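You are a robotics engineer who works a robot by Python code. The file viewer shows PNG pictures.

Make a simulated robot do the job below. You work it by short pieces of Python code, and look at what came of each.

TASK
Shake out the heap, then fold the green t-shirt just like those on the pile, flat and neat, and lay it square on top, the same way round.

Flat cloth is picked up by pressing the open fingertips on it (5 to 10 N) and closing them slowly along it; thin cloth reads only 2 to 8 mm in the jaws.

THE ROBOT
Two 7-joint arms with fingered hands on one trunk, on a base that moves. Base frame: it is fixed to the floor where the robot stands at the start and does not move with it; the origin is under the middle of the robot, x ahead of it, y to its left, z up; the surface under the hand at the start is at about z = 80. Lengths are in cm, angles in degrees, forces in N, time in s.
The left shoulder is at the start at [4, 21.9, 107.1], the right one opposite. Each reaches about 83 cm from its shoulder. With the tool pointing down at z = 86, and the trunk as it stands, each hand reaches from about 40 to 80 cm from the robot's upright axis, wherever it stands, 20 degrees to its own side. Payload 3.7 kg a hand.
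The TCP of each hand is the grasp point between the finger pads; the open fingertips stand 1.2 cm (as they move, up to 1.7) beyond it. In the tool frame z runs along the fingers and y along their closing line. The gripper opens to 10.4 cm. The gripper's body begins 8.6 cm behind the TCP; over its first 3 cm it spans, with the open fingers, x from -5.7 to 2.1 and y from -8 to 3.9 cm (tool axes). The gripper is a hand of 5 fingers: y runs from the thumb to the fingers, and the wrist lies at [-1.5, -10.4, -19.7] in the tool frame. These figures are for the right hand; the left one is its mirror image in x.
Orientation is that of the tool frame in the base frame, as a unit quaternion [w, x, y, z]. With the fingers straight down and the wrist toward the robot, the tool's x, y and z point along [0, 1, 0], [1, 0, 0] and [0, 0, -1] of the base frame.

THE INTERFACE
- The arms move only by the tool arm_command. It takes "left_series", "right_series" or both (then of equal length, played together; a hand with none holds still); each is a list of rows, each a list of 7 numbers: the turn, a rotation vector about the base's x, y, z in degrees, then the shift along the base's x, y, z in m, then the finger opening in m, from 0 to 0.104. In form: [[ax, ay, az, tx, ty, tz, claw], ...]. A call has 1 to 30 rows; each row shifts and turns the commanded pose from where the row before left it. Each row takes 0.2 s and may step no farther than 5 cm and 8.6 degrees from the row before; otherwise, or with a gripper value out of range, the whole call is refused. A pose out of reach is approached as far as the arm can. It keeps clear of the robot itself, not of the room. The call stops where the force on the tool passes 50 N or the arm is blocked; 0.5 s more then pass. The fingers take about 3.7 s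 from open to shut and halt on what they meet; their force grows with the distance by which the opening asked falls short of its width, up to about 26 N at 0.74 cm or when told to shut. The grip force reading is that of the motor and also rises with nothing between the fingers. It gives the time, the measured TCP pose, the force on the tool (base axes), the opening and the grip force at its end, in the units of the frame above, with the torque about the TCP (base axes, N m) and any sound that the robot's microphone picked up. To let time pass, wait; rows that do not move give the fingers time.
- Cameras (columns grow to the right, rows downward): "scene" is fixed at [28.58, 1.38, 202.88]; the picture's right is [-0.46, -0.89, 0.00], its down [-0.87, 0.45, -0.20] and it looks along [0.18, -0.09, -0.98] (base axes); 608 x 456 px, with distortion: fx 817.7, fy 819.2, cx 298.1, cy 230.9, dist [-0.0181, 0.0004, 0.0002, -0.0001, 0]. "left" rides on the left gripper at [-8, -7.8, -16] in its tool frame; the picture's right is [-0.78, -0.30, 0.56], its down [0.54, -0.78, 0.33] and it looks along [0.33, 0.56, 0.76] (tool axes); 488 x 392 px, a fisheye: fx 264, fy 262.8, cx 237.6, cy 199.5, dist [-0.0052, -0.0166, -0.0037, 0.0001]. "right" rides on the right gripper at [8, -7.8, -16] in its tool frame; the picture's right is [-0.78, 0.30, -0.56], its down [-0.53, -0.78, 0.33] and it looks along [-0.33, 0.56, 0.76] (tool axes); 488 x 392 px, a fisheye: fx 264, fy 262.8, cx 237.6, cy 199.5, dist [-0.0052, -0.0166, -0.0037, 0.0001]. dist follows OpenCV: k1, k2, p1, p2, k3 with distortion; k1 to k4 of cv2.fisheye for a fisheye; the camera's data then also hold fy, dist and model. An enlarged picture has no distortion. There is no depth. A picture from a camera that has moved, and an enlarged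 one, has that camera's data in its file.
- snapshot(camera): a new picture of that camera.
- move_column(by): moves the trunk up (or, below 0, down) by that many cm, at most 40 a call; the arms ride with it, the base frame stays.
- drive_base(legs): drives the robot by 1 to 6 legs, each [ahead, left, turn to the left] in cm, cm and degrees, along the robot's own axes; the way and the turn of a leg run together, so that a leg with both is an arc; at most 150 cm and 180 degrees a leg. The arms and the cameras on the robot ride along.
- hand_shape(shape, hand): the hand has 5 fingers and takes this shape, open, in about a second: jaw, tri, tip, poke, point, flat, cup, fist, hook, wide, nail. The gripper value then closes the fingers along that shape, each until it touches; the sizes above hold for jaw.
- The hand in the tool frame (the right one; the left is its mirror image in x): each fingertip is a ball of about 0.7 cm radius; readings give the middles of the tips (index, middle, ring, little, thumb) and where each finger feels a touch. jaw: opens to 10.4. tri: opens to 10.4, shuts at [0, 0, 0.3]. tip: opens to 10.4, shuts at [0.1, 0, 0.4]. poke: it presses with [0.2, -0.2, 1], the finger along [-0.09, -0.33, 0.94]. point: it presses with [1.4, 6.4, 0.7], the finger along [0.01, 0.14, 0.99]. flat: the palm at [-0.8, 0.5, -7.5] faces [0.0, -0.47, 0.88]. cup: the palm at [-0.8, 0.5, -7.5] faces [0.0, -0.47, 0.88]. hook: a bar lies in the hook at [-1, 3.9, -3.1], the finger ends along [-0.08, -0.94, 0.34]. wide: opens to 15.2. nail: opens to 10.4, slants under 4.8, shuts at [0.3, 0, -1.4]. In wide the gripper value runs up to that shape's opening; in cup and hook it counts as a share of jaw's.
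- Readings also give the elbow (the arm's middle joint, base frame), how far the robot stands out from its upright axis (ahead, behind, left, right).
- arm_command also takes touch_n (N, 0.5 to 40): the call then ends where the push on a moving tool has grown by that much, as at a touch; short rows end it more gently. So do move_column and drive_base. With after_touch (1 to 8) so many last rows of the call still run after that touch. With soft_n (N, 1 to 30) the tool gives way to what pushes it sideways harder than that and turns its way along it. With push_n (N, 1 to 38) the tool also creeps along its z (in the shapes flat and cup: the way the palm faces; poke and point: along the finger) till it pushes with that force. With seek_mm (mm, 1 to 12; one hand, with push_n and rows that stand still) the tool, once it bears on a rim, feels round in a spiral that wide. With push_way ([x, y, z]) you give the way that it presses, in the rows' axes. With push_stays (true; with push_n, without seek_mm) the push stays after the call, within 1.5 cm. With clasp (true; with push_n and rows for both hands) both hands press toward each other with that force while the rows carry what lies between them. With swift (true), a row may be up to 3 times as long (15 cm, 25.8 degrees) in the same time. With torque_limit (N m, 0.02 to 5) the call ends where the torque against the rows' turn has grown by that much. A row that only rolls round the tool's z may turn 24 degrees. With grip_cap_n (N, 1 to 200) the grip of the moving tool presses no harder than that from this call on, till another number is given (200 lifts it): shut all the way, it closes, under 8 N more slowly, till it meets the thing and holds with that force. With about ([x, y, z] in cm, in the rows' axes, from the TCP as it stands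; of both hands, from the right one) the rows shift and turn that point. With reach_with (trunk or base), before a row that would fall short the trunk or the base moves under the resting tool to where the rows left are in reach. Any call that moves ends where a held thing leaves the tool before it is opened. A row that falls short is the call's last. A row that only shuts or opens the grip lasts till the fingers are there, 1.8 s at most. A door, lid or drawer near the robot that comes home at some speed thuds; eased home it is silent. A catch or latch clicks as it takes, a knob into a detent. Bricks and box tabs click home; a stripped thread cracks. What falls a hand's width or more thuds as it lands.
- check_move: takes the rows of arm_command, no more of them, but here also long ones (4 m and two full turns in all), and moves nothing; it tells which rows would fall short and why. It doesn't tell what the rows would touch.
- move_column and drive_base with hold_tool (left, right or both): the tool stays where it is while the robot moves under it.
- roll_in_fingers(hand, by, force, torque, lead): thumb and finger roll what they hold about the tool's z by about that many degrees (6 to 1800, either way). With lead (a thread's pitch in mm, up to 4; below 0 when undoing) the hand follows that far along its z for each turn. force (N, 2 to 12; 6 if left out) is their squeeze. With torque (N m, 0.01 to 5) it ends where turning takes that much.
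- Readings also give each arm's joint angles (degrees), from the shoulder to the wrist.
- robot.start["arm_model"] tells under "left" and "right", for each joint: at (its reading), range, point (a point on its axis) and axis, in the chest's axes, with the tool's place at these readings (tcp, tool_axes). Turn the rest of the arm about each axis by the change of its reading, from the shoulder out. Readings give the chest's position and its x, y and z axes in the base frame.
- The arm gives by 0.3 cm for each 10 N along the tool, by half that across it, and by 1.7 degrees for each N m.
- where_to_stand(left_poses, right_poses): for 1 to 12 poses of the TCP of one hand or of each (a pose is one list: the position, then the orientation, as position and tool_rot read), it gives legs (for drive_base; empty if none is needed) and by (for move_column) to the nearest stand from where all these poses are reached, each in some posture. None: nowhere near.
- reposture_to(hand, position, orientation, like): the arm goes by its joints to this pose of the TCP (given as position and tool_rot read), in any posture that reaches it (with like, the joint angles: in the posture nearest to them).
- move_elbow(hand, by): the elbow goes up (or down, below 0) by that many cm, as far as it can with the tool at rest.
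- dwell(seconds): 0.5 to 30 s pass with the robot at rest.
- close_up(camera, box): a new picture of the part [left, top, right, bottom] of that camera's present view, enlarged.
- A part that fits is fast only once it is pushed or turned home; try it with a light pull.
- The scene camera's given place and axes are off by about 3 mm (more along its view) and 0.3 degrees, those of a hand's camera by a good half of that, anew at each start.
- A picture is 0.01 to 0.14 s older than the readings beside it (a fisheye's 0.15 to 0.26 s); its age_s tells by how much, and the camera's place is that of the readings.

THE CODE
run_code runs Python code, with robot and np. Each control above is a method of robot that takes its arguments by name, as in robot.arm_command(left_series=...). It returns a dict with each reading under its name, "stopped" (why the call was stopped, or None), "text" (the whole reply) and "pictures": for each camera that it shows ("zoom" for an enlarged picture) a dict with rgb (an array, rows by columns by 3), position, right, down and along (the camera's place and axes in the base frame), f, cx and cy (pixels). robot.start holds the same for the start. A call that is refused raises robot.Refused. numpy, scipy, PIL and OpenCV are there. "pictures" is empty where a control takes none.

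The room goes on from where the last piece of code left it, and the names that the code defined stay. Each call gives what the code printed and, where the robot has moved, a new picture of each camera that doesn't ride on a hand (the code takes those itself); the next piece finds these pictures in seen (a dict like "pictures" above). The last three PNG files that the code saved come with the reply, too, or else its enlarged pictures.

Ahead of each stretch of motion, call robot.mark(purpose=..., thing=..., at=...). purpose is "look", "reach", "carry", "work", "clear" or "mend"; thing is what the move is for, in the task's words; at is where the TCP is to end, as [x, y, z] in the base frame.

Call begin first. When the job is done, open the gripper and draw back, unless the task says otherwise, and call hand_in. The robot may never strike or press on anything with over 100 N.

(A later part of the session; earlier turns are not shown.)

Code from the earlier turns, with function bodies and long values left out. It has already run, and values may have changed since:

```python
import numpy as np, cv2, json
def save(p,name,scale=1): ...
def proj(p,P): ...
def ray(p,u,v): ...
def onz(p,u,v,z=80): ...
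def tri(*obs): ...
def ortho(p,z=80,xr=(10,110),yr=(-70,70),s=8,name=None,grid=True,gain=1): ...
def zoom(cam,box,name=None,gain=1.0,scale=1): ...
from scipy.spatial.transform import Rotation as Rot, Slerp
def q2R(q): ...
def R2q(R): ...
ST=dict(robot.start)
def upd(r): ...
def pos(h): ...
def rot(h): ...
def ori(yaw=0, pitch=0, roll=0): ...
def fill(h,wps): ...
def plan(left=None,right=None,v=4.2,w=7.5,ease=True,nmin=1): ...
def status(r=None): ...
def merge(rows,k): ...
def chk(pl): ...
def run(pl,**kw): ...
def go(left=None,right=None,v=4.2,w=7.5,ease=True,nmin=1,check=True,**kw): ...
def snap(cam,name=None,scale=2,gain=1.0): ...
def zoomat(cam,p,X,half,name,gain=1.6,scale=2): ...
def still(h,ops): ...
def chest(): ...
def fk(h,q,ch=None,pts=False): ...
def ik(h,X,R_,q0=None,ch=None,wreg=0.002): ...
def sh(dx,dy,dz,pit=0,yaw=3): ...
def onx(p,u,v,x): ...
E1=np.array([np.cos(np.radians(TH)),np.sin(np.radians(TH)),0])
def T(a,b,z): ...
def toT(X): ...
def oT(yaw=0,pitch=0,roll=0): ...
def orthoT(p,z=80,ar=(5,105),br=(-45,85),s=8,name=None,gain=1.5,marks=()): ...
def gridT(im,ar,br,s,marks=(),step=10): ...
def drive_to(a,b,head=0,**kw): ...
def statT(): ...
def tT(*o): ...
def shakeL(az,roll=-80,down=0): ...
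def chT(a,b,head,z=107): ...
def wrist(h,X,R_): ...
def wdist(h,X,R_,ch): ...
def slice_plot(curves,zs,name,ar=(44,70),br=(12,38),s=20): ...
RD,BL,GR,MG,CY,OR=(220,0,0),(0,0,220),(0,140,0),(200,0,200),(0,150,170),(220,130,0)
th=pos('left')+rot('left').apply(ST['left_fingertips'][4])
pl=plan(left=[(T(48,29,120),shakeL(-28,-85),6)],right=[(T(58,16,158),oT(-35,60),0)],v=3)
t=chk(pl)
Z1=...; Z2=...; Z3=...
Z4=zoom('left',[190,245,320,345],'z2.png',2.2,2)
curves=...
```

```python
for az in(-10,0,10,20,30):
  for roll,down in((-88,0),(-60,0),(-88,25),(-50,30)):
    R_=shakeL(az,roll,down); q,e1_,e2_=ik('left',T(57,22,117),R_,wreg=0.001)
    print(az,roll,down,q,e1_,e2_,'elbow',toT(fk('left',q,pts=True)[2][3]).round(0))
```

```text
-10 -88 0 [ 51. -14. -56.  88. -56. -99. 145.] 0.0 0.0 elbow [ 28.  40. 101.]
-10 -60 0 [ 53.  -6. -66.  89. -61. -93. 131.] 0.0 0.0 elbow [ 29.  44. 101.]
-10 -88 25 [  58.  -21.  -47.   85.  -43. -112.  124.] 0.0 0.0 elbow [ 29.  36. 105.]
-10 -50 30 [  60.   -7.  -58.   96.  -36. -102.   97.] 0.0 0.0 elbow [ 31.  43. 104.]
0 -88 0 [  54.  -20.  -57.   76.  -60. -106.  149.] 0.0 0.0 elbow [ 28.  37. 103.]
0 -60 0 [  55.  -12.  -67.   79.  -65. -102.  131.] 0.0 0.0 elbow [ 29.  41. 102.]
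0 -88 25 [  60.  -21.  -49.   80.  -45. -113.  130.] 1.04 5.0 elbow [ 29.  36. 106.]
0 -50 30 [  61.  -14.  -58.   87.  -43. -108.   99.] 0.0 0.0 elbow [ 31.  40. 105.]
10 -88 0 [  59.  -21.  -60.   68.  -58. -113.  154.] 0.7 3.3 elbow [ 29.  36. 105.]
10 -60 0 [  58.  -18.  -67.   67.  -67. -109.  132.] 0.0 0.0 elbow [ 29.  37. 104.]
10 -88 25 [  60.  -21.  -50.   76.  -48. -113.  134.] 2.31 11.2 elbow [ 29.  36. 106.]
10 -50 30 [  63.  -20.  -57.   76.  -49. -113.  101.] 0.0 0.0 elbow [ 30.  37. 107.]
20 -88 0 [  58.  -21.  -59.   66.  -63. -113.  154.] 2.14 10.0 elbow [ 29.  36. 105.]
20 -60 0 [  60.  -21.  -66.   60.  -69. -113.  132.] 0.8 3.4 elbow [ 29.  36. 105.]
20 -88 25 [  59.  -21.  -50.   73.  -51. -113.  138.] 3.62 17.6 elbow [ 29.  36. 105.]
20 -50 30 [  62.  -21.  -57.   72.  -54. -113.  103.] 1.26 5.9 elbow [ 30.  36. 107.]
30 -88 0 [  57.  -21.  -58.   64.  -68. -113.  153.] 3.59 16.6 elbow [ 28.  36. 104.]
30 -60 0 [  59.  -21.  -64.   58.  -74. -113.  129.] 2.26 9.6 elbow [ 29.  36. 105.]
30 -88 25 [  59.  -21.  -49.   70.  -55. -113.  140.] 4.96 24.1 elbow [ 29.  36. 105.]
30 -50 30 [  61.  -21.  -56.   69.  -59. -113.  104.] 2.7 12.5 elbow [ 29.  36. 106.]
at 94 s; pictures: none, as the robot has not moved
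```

```python
robot.mark(purpose="reach",thing="green t-shirt (other shoulder end)",at=T(57.6,21.5,118).round(1).tolist())
hs=shakeL(4,-72)
def bythumb(P,R_,op): return T(*P)-R_.apply([0,-(op/2+0.7),0.3])
wl=[(bythumb((51.5,22.3,117),shakeL(-5,-75),7),shakeL(-5,-75),7),(bythumb((54.2,20.6,116.8),hs,7),hs,7),(bythumb((54.8,18.2,116.8),hs,7),hs,7),(bythumb((58.3,17.4,116.8),hs,7),hs,7)]
pl=plan(left=wl,v=1.4,w=6); t=chk(pl); print(t)
if 'every row' in t:
    r=run(pl); statT()
    Lc=snap('left')
    Z1=zoom('right',[0,200,400,392],'z1.png',2.0,2); Z2=zoom('left',[180,160,380,360],'z2.png',2.2,2); Z3=zoom('scene',[60,60,240,220],'z3.png',2.0,2)
```

```text
every row is in reach
left fingertips at the last pose, as now bent (base frame): [[62.6, 6.2, 119.9], [62.7, 6.7, 118.3], [62.5, 7.4, 116.7], [61.5, 8.2, 115.3], [61.0, -0.4, 116.9]]
rows=13 wall=61.3
t 97.7 stopped None base [-0.27 27.04] -0.1 chest z 119.22
  left [ 57.7   21.39 118.13] F [-0.5 -0.3  0.5] op 6.94 g 0.1 q [66.6, -15.8, -72.6, 70.6, -48.6, -114.7, 145.3]
  right [ 58.02  15.94 158.1 ] F [-0.2  0.1 -1. ] op 0.0 g 25.8 q [143.0, -1.0, -100.5, 46.7, -137.9, 87.1, -116.7]
at 99 s; pictures: scene, z1.png, z2.png, z3.png
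```

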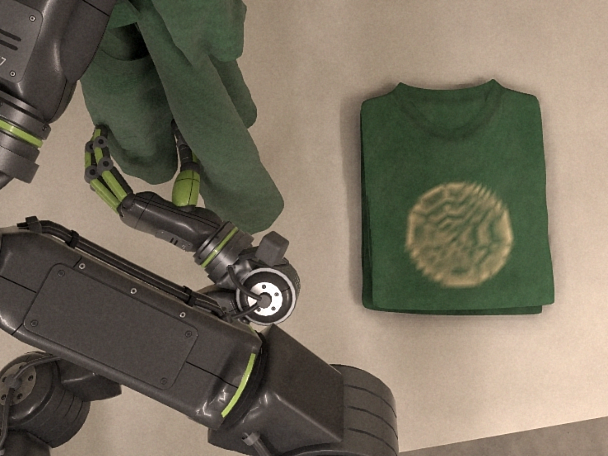

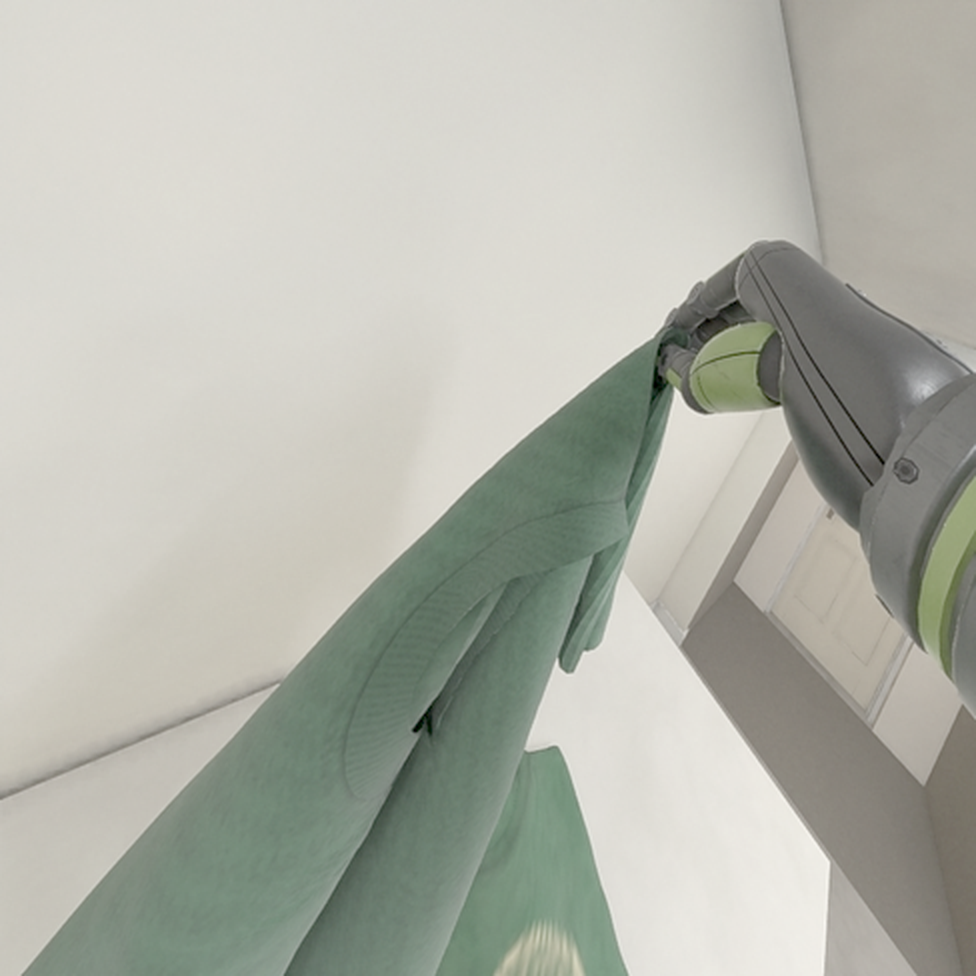

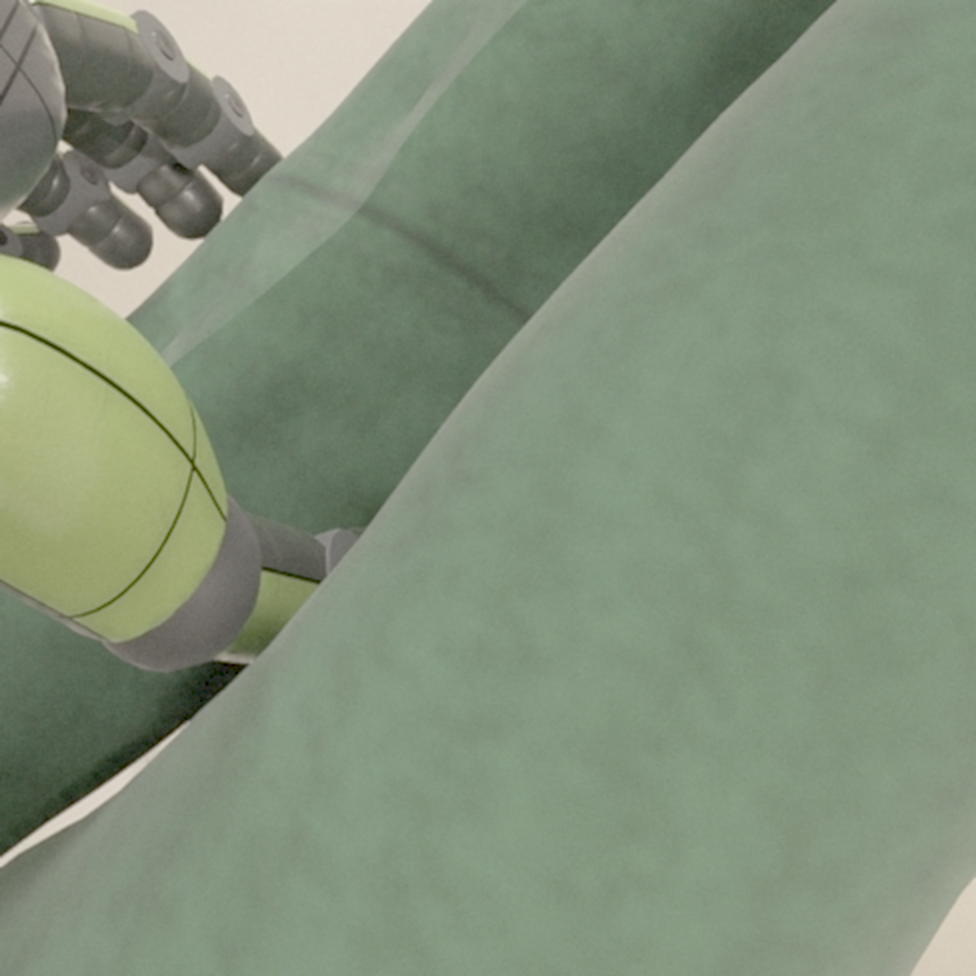

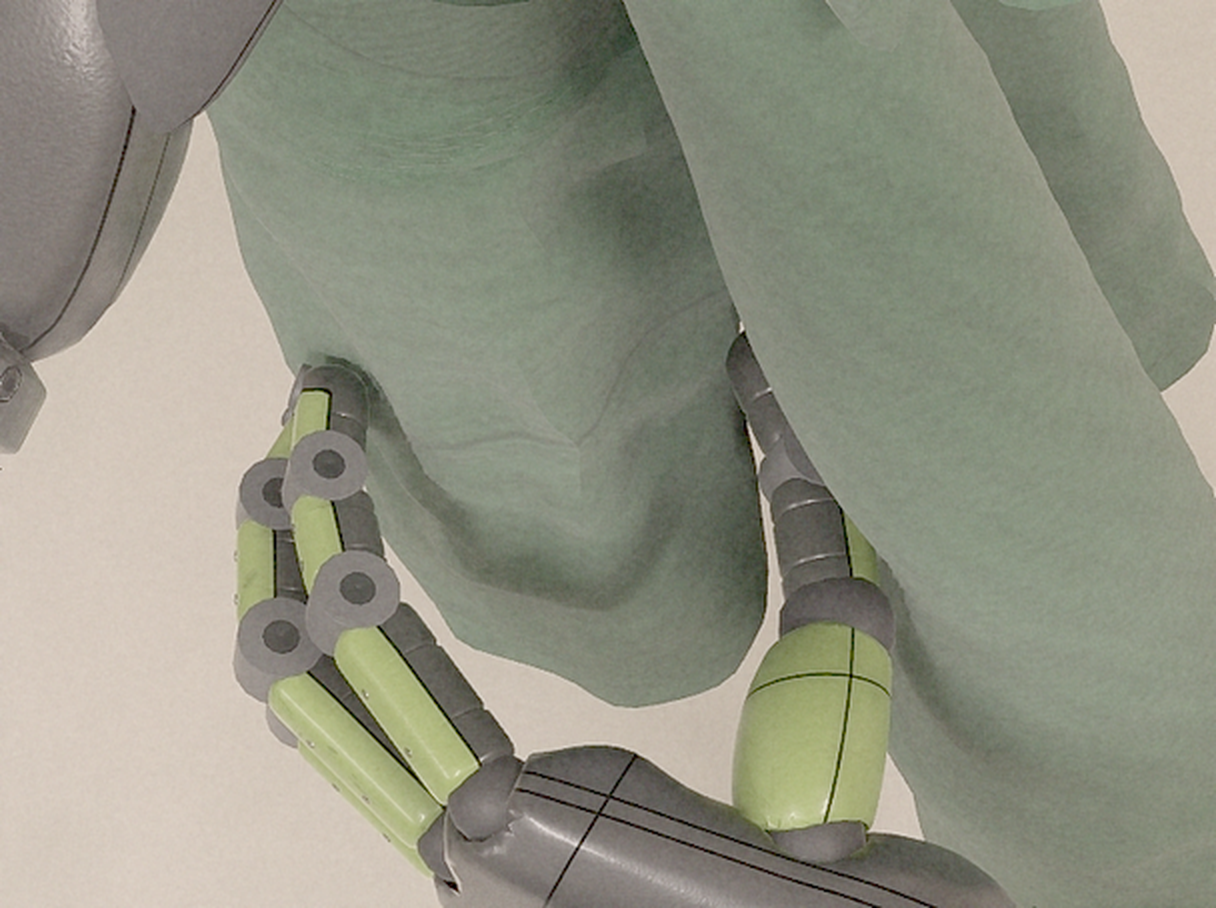

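```python
d=-0.003*E1
r=run({'left':[[0,0,0,*map(float,d),o/100] for o in (6.3,5.6,4.9,4.2)]+still('left',[2.2,0,0])['left']}); statT(); print(ST['left_fingertips'])
Z2=zoom('left',[180,160,380,360],'z2.png',2.2,2); Z3=zoom('scene',[60,60,240,220],'z3.png',2.0,2)
```

```text
rows=7 wall=85.0
t 101.1 stopped None base [-0.27 27.04] -0.1 chest z 119.07
  left [ 56.46  21.42 118.16] F [-0.6 -0.4  0.7] op 0.96 g 26.1 q [64.9, -15.8, -71.6, 73.5, -51.8, -115.5, 142.6]
  right [ 58.02  15.95 158.1 ] F [-0.4 -0.  -1.1] op 0.0 g 26.4 q [143.1, -1.2, -100.5, 46.2, -137.8, 86.9, -117.0]
[[-0.6, 1.1, 0.33], [1.12, 1.16, 0.28], [2.8, 0.78, 0.02], [4.32, 0.98, -1.22], [-0.12, -0.23, -0.1]]
at 103 s; pictures: scene, z2.png, z3.png
```

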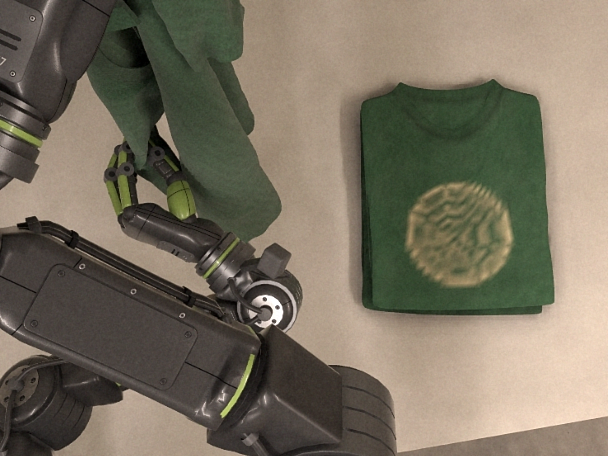

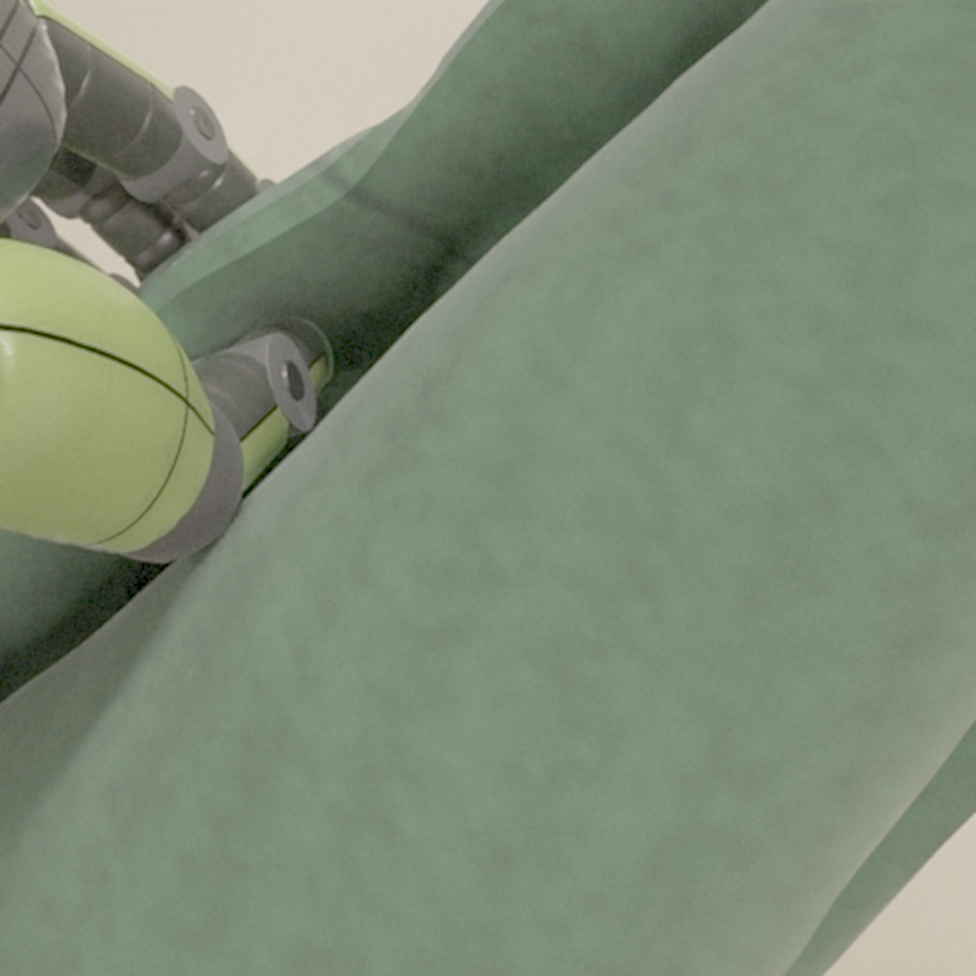

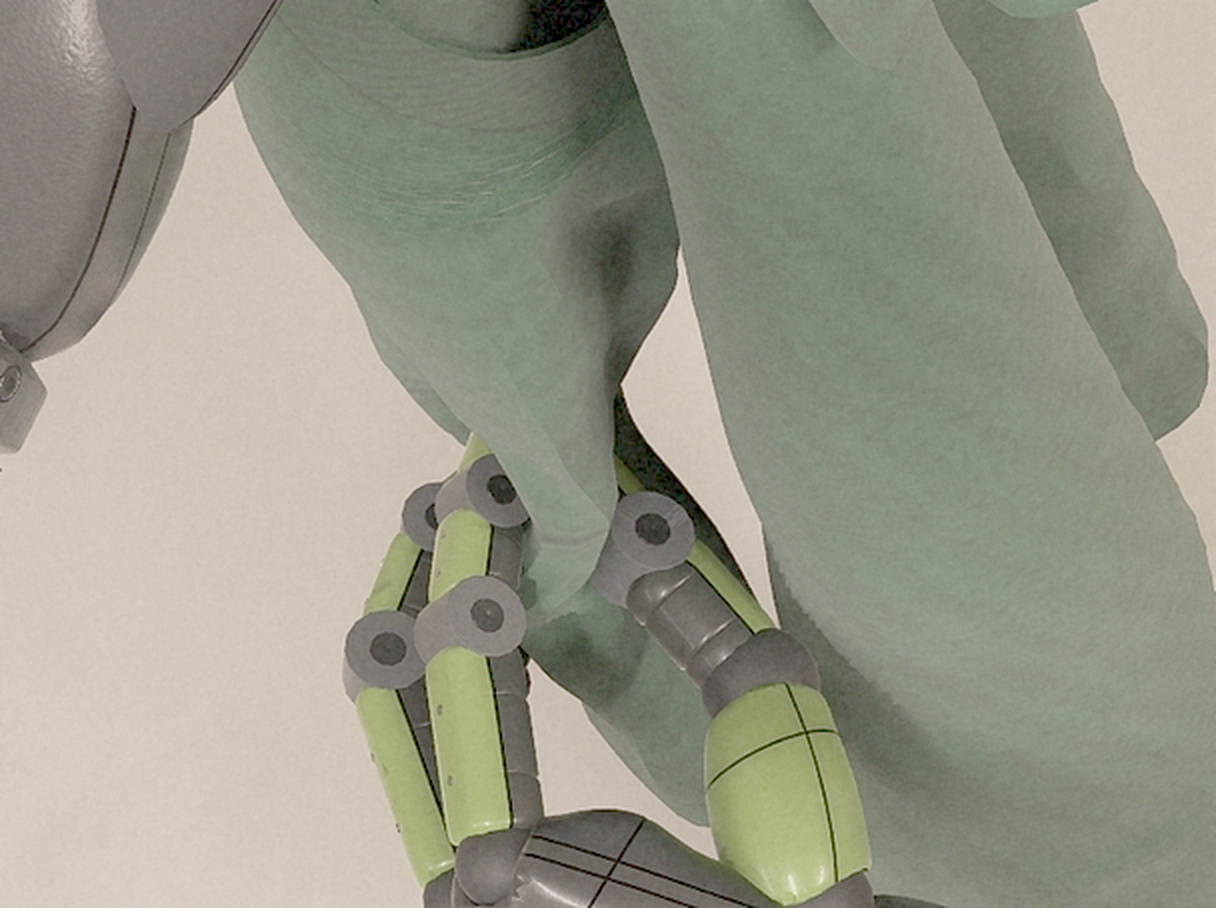

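```python
robot.mark(purpose="work",thing="green t-shirt (spread it and shake it out)",at=T(55,46,150).round(1).tolist())
fin=oT(-10,55); sl=Slerp([0,1],Rot.concatenate([rot('left'),fin]))
wl=[(T(55,31,122),sl(0.25),0),(T(55,42,134),sl(0.62),0),(T(55,46.5,149.5),fin,0)]
wr=[(T(57,13,156),oT(-25,60),0),(T(56,10,154),oT(-10,58),0),(T(55,7.5,152),oT(5,55),0)]
for a,b in zip(wl,wr): print(np.linalg.norm(a[0]-b[0]).round(1))
pl=plan(left=wl,right=wr,v=3.2); t=chk(pl); print(t)
if 'every row' in t:
    r=run(pl); statT()
    Z1=zoom('right',[0,200,400,392],'z1.png',2.0,2); Z2=zoom('left',[88,200,488,392],'z2.png',2.0,2)
```

```text
38.5
37.7
39.1
every row is in reach
left fingertips at the last pose, as now bent (base frame): [[67.0, 26.6, 150.2], [67.6, 28.3, 149.9], [67.8, 30.2, 149.6], [67.8, 31.9, 150.5], [66.3, 27.6, 149.5]]
right fingertips at the last pose, as now bent (base frame): [[56.0, -9.0, 152.8], [54.8, -10.4, 152.1], [54.3, -12.0, 152.1], [53.1, -13.2, 153.0], [54.8, -9.0, 152.2]]
rows=16 wall=122.3
t 106.9 stopped None base [-0.27 27.04] -0.1 chest z 119.14
  left [ 54.96  46.55 149.45] F [-0.6 -0.8 -0.2] op 0.1 g 26.1 q [104.9, 36.4, -39.0, 94.0, 45.2, -76.5, 32.4]
  right [ 54.92   7.64 151.99] F [-0.2  0.4 -0.2] op 0.0 g 26.1 q [139.5, 44.1, -88.2, 90.3, -120.2, 59.5, -127.6]
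at 108 s; pictures: scene, z1.png, z2.png
```

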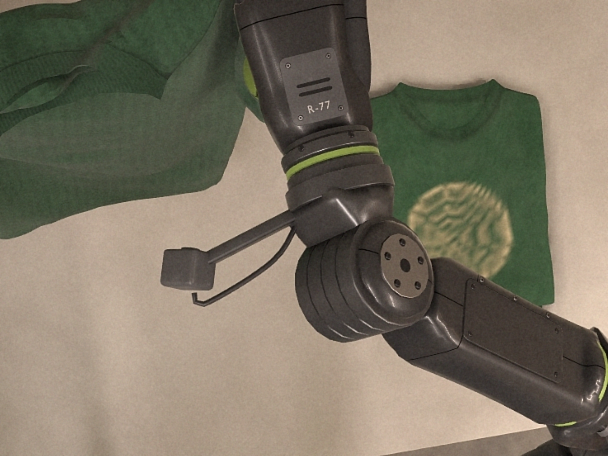

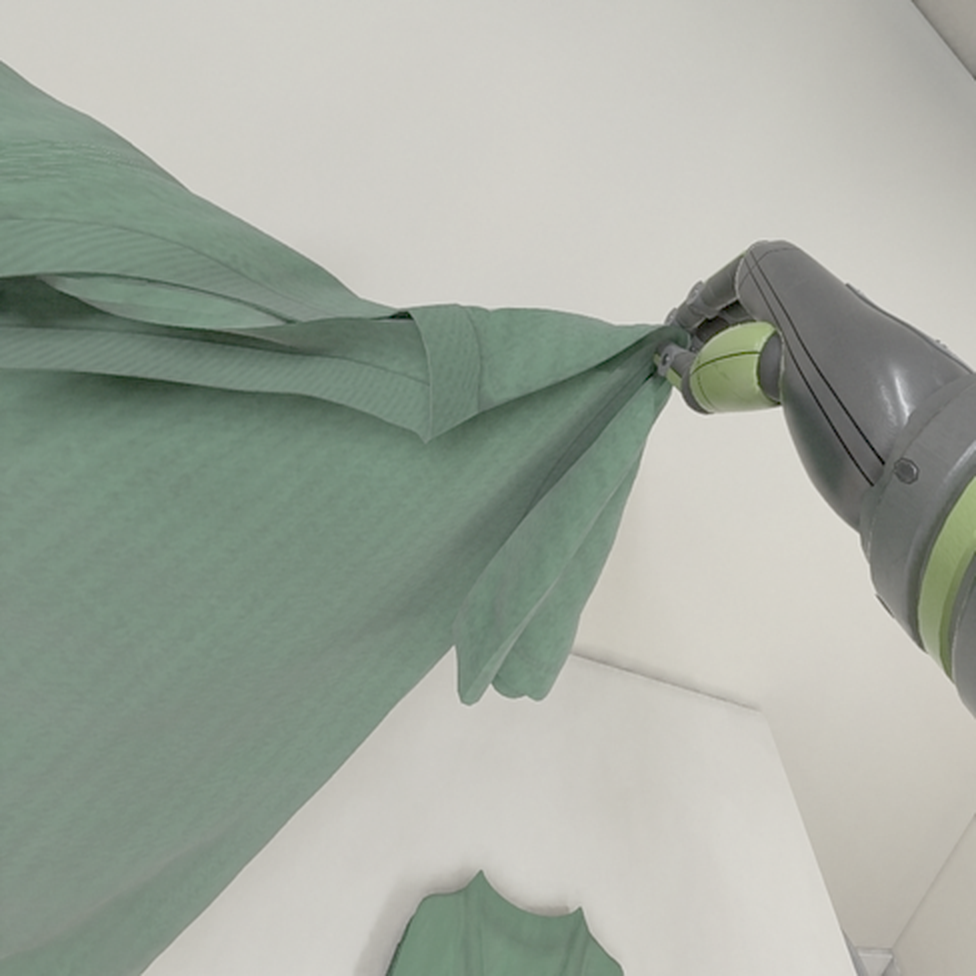

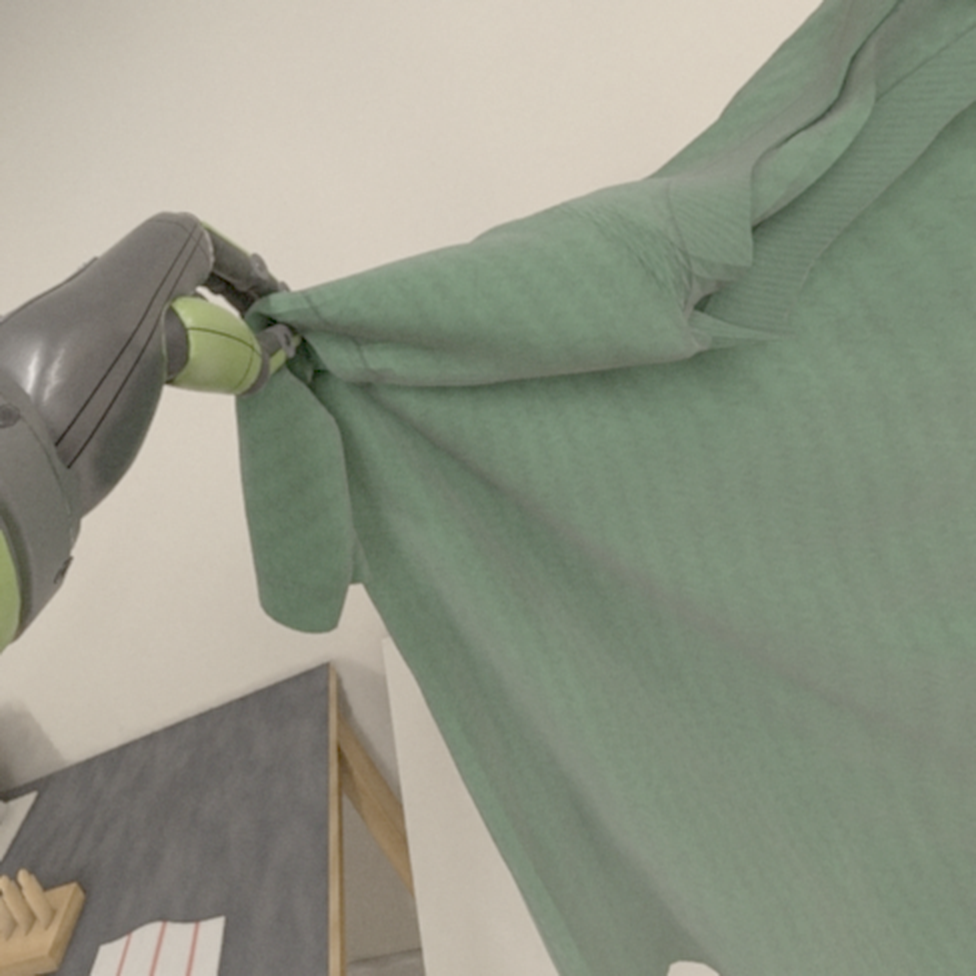

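```python
S=snap('scene')
def one1(p,u,v,a):
    d=ray(p,u,v); o=np.asarray(p['position']); return toT(o+d*(a-o@E1)/(d@E1))
for uv in[(220,183),(120,207),(5,238)]: print([one1(S,*uv,a) for a in(54,56,58)])
# test strokes in the robot's own frame (base now: e1=-0.3,e2=27,heading 0)
def rel(a,d,z,H,be1):
    v=Rot.from_euler('z',-H,degrees=True).apply([a-be1,d,0]); return T(-0.27+v[0],27.04+v[1],z)
def longrows(h,wps):
    P,Q,O=fill(h,wps); return [[*map(float,np.degrees((Q[i+1]*Q[i].inv()).as_rotvec())),*map(float,(P[i+1]-P[i])/100),O[i+1]/100] for i in range(len(P)-1)]
for H in(50,65):
  for be1 in(-3,):
    seq=[(24,150,55),(24,142,55),(38,126,50),(52,110,45),(24,110,35),(36,96,30),(48,83,25),(53,83,30)]
    wl=[(rel(26,d,z-2,H,be1),oT(25-H,p),0) for d,z,p in seq]; wr=[(rel(65,d,z,H,be1),oT(55-H,p+5),0) for d,z,p in seq]
    print(H,be1,robot.check_move(left_series=longrows('left',wl),right_series=longrows('right',wr))['text'].split('\nleft fingertips')[0])
```

```text
[array([ 54.  ,  14.86, 105.86]), array([56.  , 15.22, 98.71]), array([58.  , 15.59, 91.57])]
[array([ 54.  ,  27.91, 102.67]), array([56.  , 29.24, 95.29]), array([58.  , 30.56, 87.91])]
[array([54.  , 44.47, 97.06]), array([56.  , 47.01, 89.27]), array([58.  , 49.56, 81.48])]
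50 -3 right hand would fall short: row 4, 7, 8 (row 4: joint 5, 7 at its end (1 is at the shoulder); short by 5.3 cm and 2.0 degrees; the last pose is in reach with the trunk moved by -20.0 cm; with reach_with the robot looks for a place from which the rows are in reach)
65 -3 right hand would fall short: row 4 (row 4: joint 5, 7 at its end (1 is at the shoulder); short by 6.1 cm and 1.0 degrees; another posture of the arm reaches the last pose; with reach_with the robot looks for a place from which the rows are in reach)
at 109 s; pictures: scene
```

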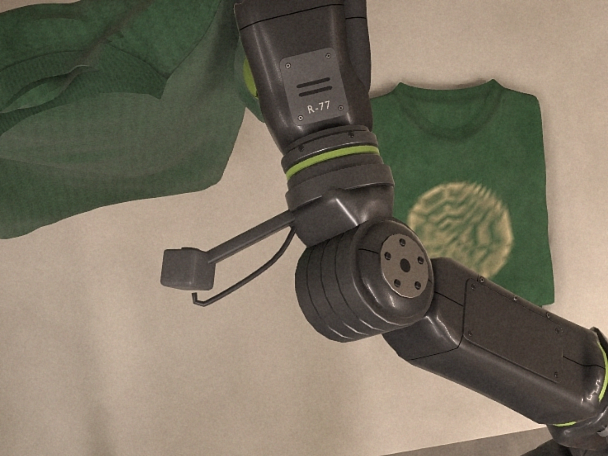

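```python
def short(t): return t.split('\nleft fingertips')[0].split('\nright fingertips')[0][:330]
for H in(60,70):
  for yr,pr in((35,45),(45,35),(55,35),(65,35),(65,50)):
    be1=-3
    seq=[(24,150,15),(22,138,10),(36,124,5),(50,110,0),(24,110,-10),(36,96,-10),(48,83,-10),(52,83,-5)]
    wl=[(rel(26,d,z-2,H,be1),oT(30-H,40+p),0) for d,z,p in seq]; wr=[(rel(65,d,z,H,be1),oT(yr-H,pr+p),0) for d,z,p in seq]
    print(H,yr,pr,short(robot.check_move(left_series=longrows('left',wl),right_series=longrows('right',wr))['text']))
```

```text
60 35 45 right hand would fall short: row 6, 7, 8 (row 6: joint 5 at its end (1 is at the shoulder); short by 10.6 cm and 1.0 degrees; the last pose is in reach with the trunk moved by -5.0 cm; with reach_with the robot looks for a place from which the rows are in reach)
60 45 35 right hand would fall short: row 8 (row 8: the arm is stretched; short by 1.1 cm and 1.0 degrees; the last pose is in reach with the trunk moved by -5.0 cm; with reach_with the robot looks for a place from which the rows are in reach)
60 55 35 right hand would fall short: row 8 (row 8: the arm is stretched; short by 1.5 cm and 2.0 degrees; the last pose is in reach with the trunk moved by -5.0 cm; with reach_with the robot looks for a place from which the rows are in reach)
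60 65 35 right hand would fall short: row 1, 2, 8 (row 1: joint 7 at its end (1 is at the shoulder); short by 3.9 cm and 1.0 degrees; the last pose is in reach with the trunk moved by -5.0 cm; with reach_with the robot looks for a place from which the rows are in reach)
60 65 50 right hand would fall short: row 1, 8 (row 1: joint 7 at its end (1 is at the shoulder); short by 0.5 cm and 0.0 degrees; the last pose is in reach with the trunk moved by -5.0 cm; with reach_with the robot looks for a place from which the rows are in reach)
70 35 45 left hand would fall short: row 2 (row 2: the arm would meet the robot's body; short by 3.9 cm and 2.0 degrees; another posture of the arm reaches the last pose; with reach_with the robot looks for a place from which the rows are in reach)
right hand would fall short: row 6, 7, 8 (row 6: joint 3, 5 at its end (1 is at the should
70 45 35 left hand would fall short: row 2 (row 2: the arm would meet the robot's body; short by 3.9 cm and 2.0 degrees; another posture of the arm reaches the last pose; with reach_with the robot looks for a place from which the rows are in reach)
right hand would fall short: row 7, 8 (row 7: joint 5 at its end (1 is at the shoulder); s
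70 55 35 left hand would fall short: row 2 (row 2: the arm would meet the robot's body; short by 3.9 cm and 2.0 degrees; another posture of the arm reaches the last pose; with reach_with the robot looks for a place from which the rows are in reach)
70 65 35 left hand would fall short: row 2 (row 2: the arm would meet the robot's body; short by 3.9 cm and 2.0 degrees; another posture of the arm reaches the last pose; with reach_with the robot looks for a place from which the rows are in reach)
right hand would fall short: row 1, 2 (row 1: joint 7 at its end (1 is at the shoulder); s
70 65 50 left hand would fall short: row 2 (row 2: the arm would meet the robot's body; short by 3.9 cm and 2.0 degrees; another posture of the arm reaches the last pose; with reach_with the robot looks for a place from which the rows are in reach)
right hand would fall short: row 1, 2, 6, 7, 8 (row 1: joint 7 at its end (1 is at the sho
at 109 s; pictures: scene
```

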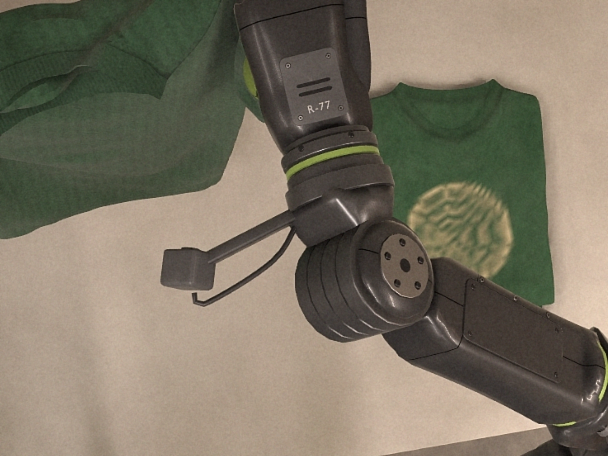

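```python
robot.mark(purpose="carry",thing="green t-shirt (to lay it flat along the table)",at=T(65,6,148).round(1).tolist())
r=drive_to(-3,-17,60); statT(); print(r['stands out'],r['text'][-300:])
```

```text
wall 118
t 112.5 stopped None base [ -4.   -17.28] 58.7 chest z 119.14
  left [  8.28  39.83 149.48] F [-0.1 -0.7  0. ] op 0.1 g 26.0 q [104.9, 36.3, -39.1, 93.8, 45.1, -76.4, 32.0]
  right [ 41.52  19.39 152.02] F [-0.8  0.  -0.3] op 0.0 g 25.7 q [139.5, 44.1, -88.2, 90.1, -120.1, 59.6, -127.8]
[58.0, 32.0, 48.0, 49.0] t_elbow: [33.69, -34.69, 137.6]
trunk travel left (down, up): [-42.9, 4.3]
robot x, y, heading: [-9.01, -15.28, 41.2]
stands out: [58.0, 32.0, 48.0, 49.0]
chest position: [-8.93, -15.58, 119.14]
chest axes: [[0.7519, 0.6593, -0.0019], [-0.6593, 0.7519, 0.0003], [0.0016, 0.001, 1.0]]
cut short: leg 1
at 113 s; pictures: scene
```

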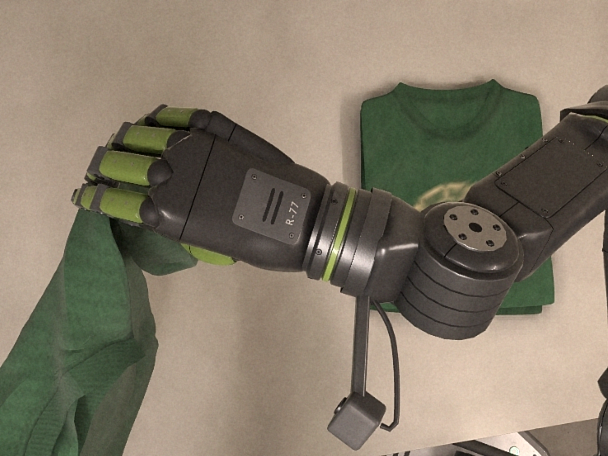

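```python
print(r['text']); print([k for k in r.keys()])
Zb=zoom('scene',[380,370,608,456],'z1.png',1.8,2)
```

```text
t: 112.5
left_position: [19.88, 35.5, 149.48]
left_tool_rot: [0.226, 0.437, 0.772, 0.404]
left_contact_force: [-0.3, -0.6, 0.0]
left_wrist_torque: [-0.03, 0.1, 0.02]
left_opening: 0.1
left_grasp_force: 26.0
left_shape: jaw
left_fingertips: [[-0.76, 1.1, 0.58], [0.89, 0.85, 0.34], [2.81, 0.17, -0.08], [4.3, 0.42, -1.18], [-0.22, -0.03, -0.01]]
left_joint angles: [104.9, 36.3, -39.1, 93.8, 45.1, -76.4, 32.0]
left_elbow: [-13.5, 33.31, 127.49]
right_position: [45.43, 6.01, 152.02]
right_tool_rot: [0.175, 0.332, 0.821, 0.43]
right_contact_force: [-0.8, 0.3, -0.3]
right_wrist_torque: [-0.06, 0.05, -0.09]
right_opening: 0.0
right_grasp_force: 25.7
right_shape: jaw
right_fingertips: [[0.48, 1.28, 0.52], [-1.08, 0.15, 0.17], [-2.84, 0.14, 0.12], [-4.22, 0.42, -1.18], [0.29, 0.25, -0.05]]
right_joint angles: [139.5, 44.1, -88.2, 90.1, -120.1, 59.6, -127.8]
right_elbow: [33.69, -34.69, 137.6]
trunk travel left (down, up): [-42.9, 4.3]
robot x, y, heading: [-9.01, -15.28, 41.2]
stands out: [58.0, 32.0, 48.0, 49.0]
chest position: [-8.93, -15.58, 119.14]
chest axes: [[0.7519, 0.6593, -0.0019], [-0.6593, 0.7519, 0.0003], [0.0016, 0.001, 1.0]]
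cut short: leg 1
['stopped', 'text', 't', 'left_position', 'left_tool_rot', 'left_contact_force', 'left_wrist_torque', 'left_opening', 'left_grasp_force', 'left_shape', 'left_fingertips', 'left_joint angles', 'left_elbow', 'right_position', 'right_tool_rot', 'right_contact_force', 'right_wrist_torque', 'right_opening', 'right_grasp_force', 'right_shape', 'right_fingertips', 'right_joint angles', 'right_elbow', 'trunk travel left (down, up)', 'robot x, y, heading', 'stands out', 'chest position', 'chest axes', 'cut short', 'pictures']
at 116 s; pictures: z1.png
```

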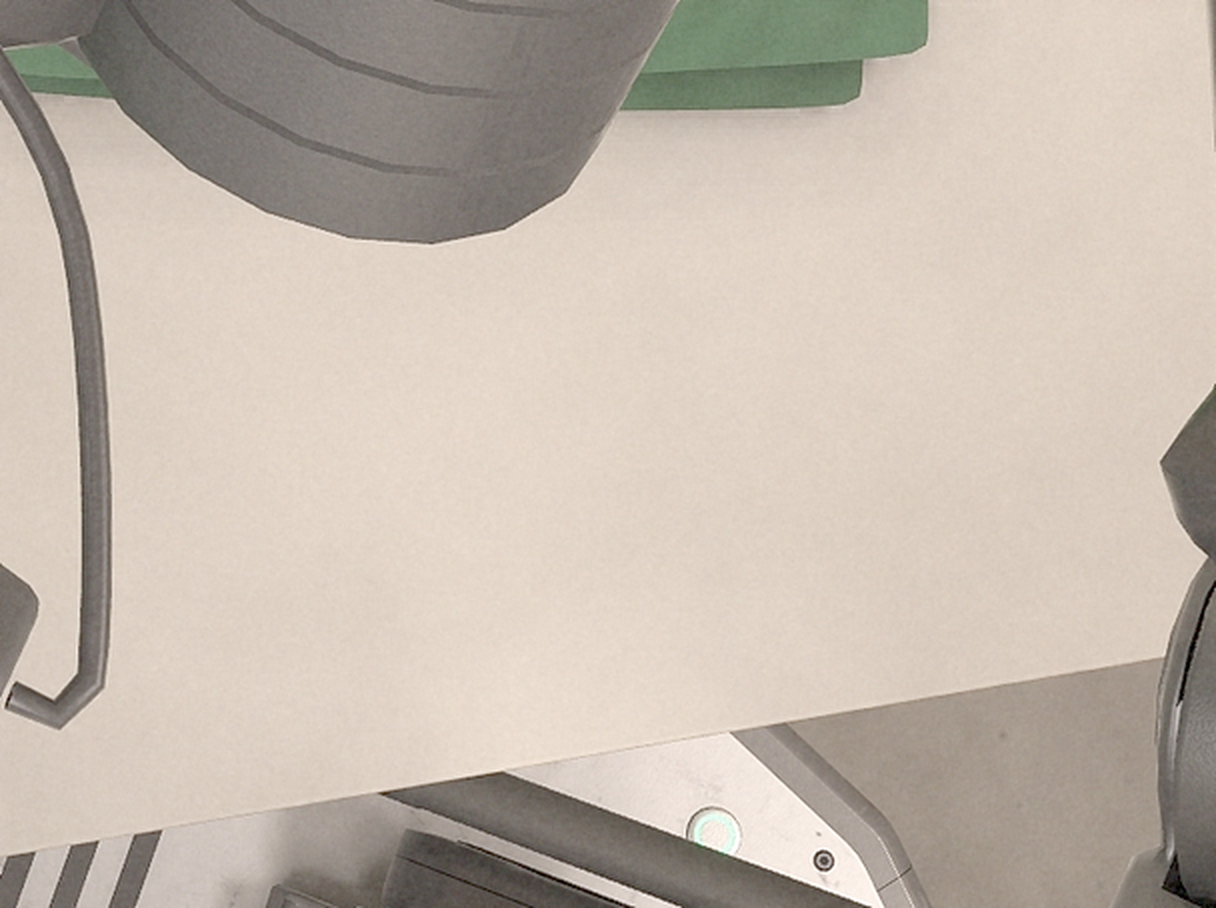

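```python
robot.mark(purpose="work",thing="green t-shirt (shake out with both hands)",at=T(64.5,7,148).round(1).tolist())
wl=[(T(17,22,149),oT(40,55),0),(T(25,7,148),oT(30,55),0)]
wr=[(T(54.5,12,151.5),oT(55,52),0),(T(64.5,7,150),oT(50,50),0)]
pl=plan(left=wl,right=wr,v=3.6)
sk=[[0,0,0,0,0,dz/100,0.0] for dz in(-9,0,9,-9,0,7,0,0)]
for h in pl: pl[h]=pl[h]+sk
t=chk(pl); print(short(t))
if 'every row' in t:
    r=run(pl,swift=True); statT()
    upd(robot.dwell(seconds=1))
    Z1=zoom('right',[0,200,400,392],'z1.png',2.0,2); Z2=zoom('left',[88,200,488,392],'z2.png',2.0,2)
```

```text
every row is in reach
rows=21 wall=169.8
t 121.8 stopped None base [ -4.   -17.28] 58.7 chest z 119.14
  left [ 25.11   6.97 145.95] F [ 0.4 -0.7 -0.3] op 0.1 g 25.7 q [124.1, 7.6, -55.8, 108.3, 44.7, -90.4, 70.8]
  right [ 64.59   7.13 147.99] F [-0.9  0.1 -0.5] op 0.0 g 25.6 q [136.6, 61.7, -88.5, 76.2, -112.3, 55.9, -155.2]
at 124 s; pictures: scene, z1.png, z2.png
```

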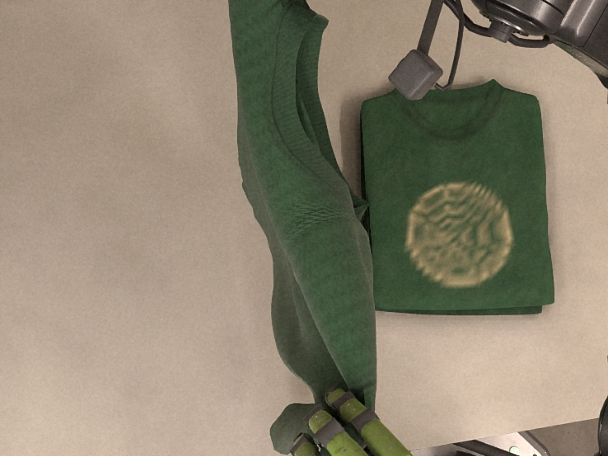

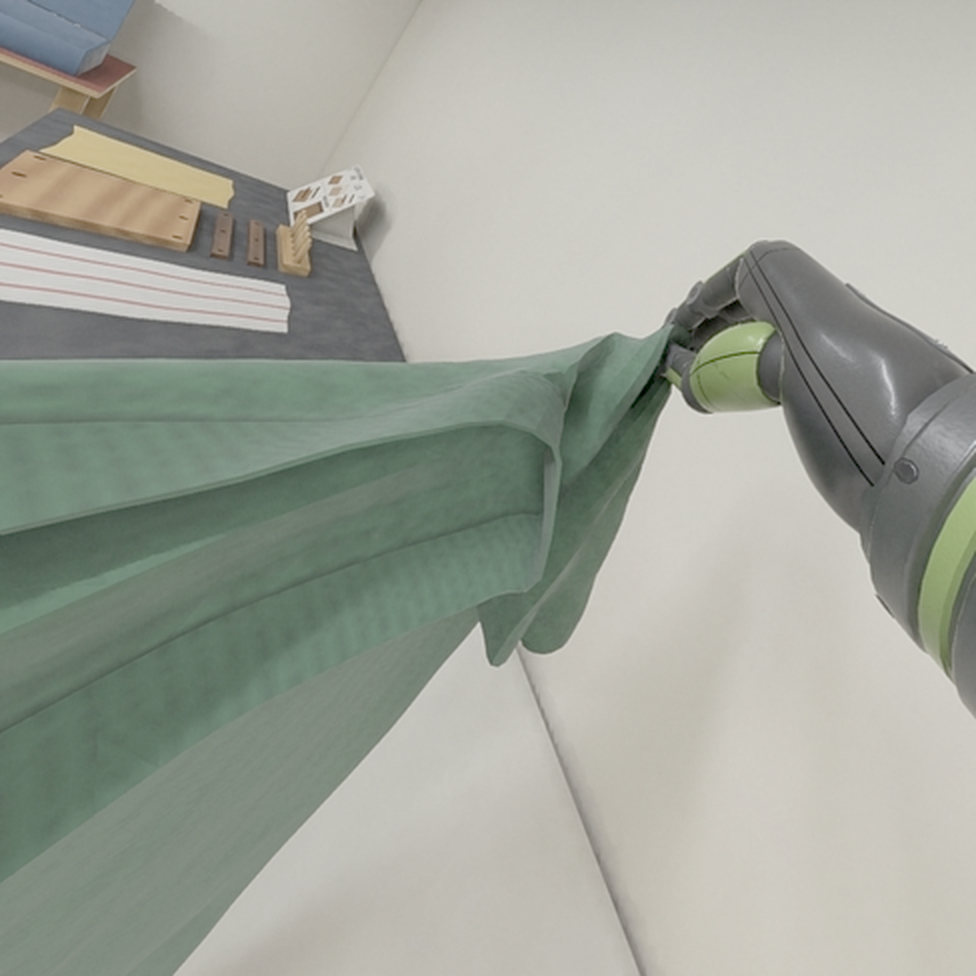

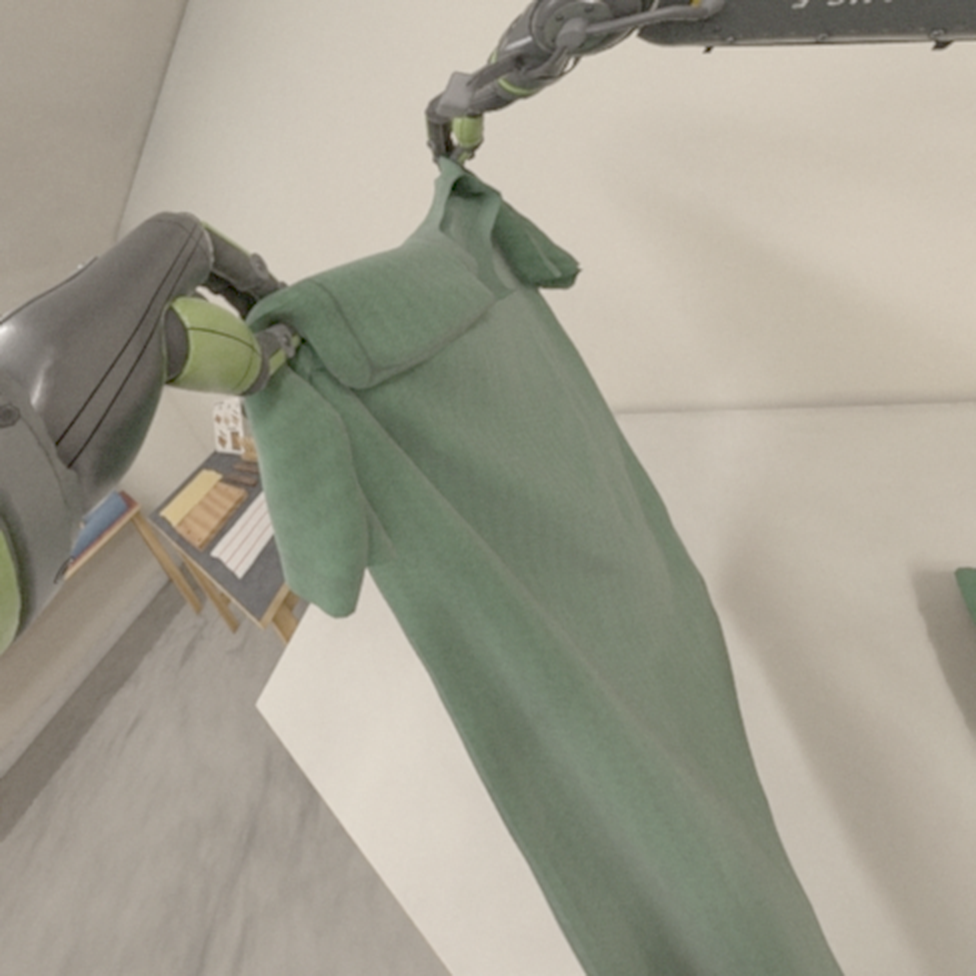

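```python
print(toT(Z2['position']))
for uv in[(700,580),(722,650),(765,800),(835,970)]: print(uv,[toT(onz(Z2,uv[0]/2,uv[1]/2,z))[:2].round(0) for z in(84,88,92,96)])
```

```text
[ 13.86  -8.77 148.72]
(700, 580) [array([61., 10.]), array([58.,  9.]), array([55.,  8.]), array([52.,  6.])]
(722, 650) [array([53.,  9.]), array([51.,  8.]), array([48.,  7.]), array([46.,  6.])]
(765, 800) [array([42.,  9.]), array([40.,  7.]), array([38.,  6.]), array([37.,  5.])]
(835, 970) [array([34.,  7.]), array([33.,  6.]), array([32.,  5.]), array([30.,  4.])]
at 124 s; pictures: none, as the robot has not moved
```

```python
robot.mark(purpose="work",thing="green t-shirt (lay it flat, print down)",at=T(64,38,111).round(1).tolist())
wl=[(T(25,8,141),oT(30,52),0),(T(24.7,22,125.5),oT(35,45),0),(T(24.5,37,109.5),oT(45,38),0)]
wr=[(T(64.5,8.3,143),oT(50,48),0),(T(64.2,22.5,127.5),oT(48,42),0),(T(64,38,111),oT(46,38),0)]
pl=plan(left=wl,right=wr,v=3.2); t=chk(pl); print(short(t))
if 'every row' in t:
    r=run(pl); statT()
    Z1=zoom('right',[0,200,400,392],'z1.png',2.0,2); Z2=zoom('left',[88,200,488,392],'z2.png',2.0,2)
```

```text
every row is in reach
rows=18 wall=92.9
t 128.5 stopped None base [ -4.   -17.28] 58.7 chest z 119.03
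  left [ 24.44  37.01 109.57] F [-0.  -0.5  0.3] op 0.1 g 25.7 q [82.8, 33.5, -81.4, 107.3, 16.0, -62.5, 74.7]
  right [ 63.87  37.99 111.13] F [-0.6 -0.2  0. ] op 0.0 g 25.8 q [94.9, 24.3, -100.4, 42.7, -147.2, 32.3, -109.2]
at 129 s; pictures: scene, z1.png, z2.png
```

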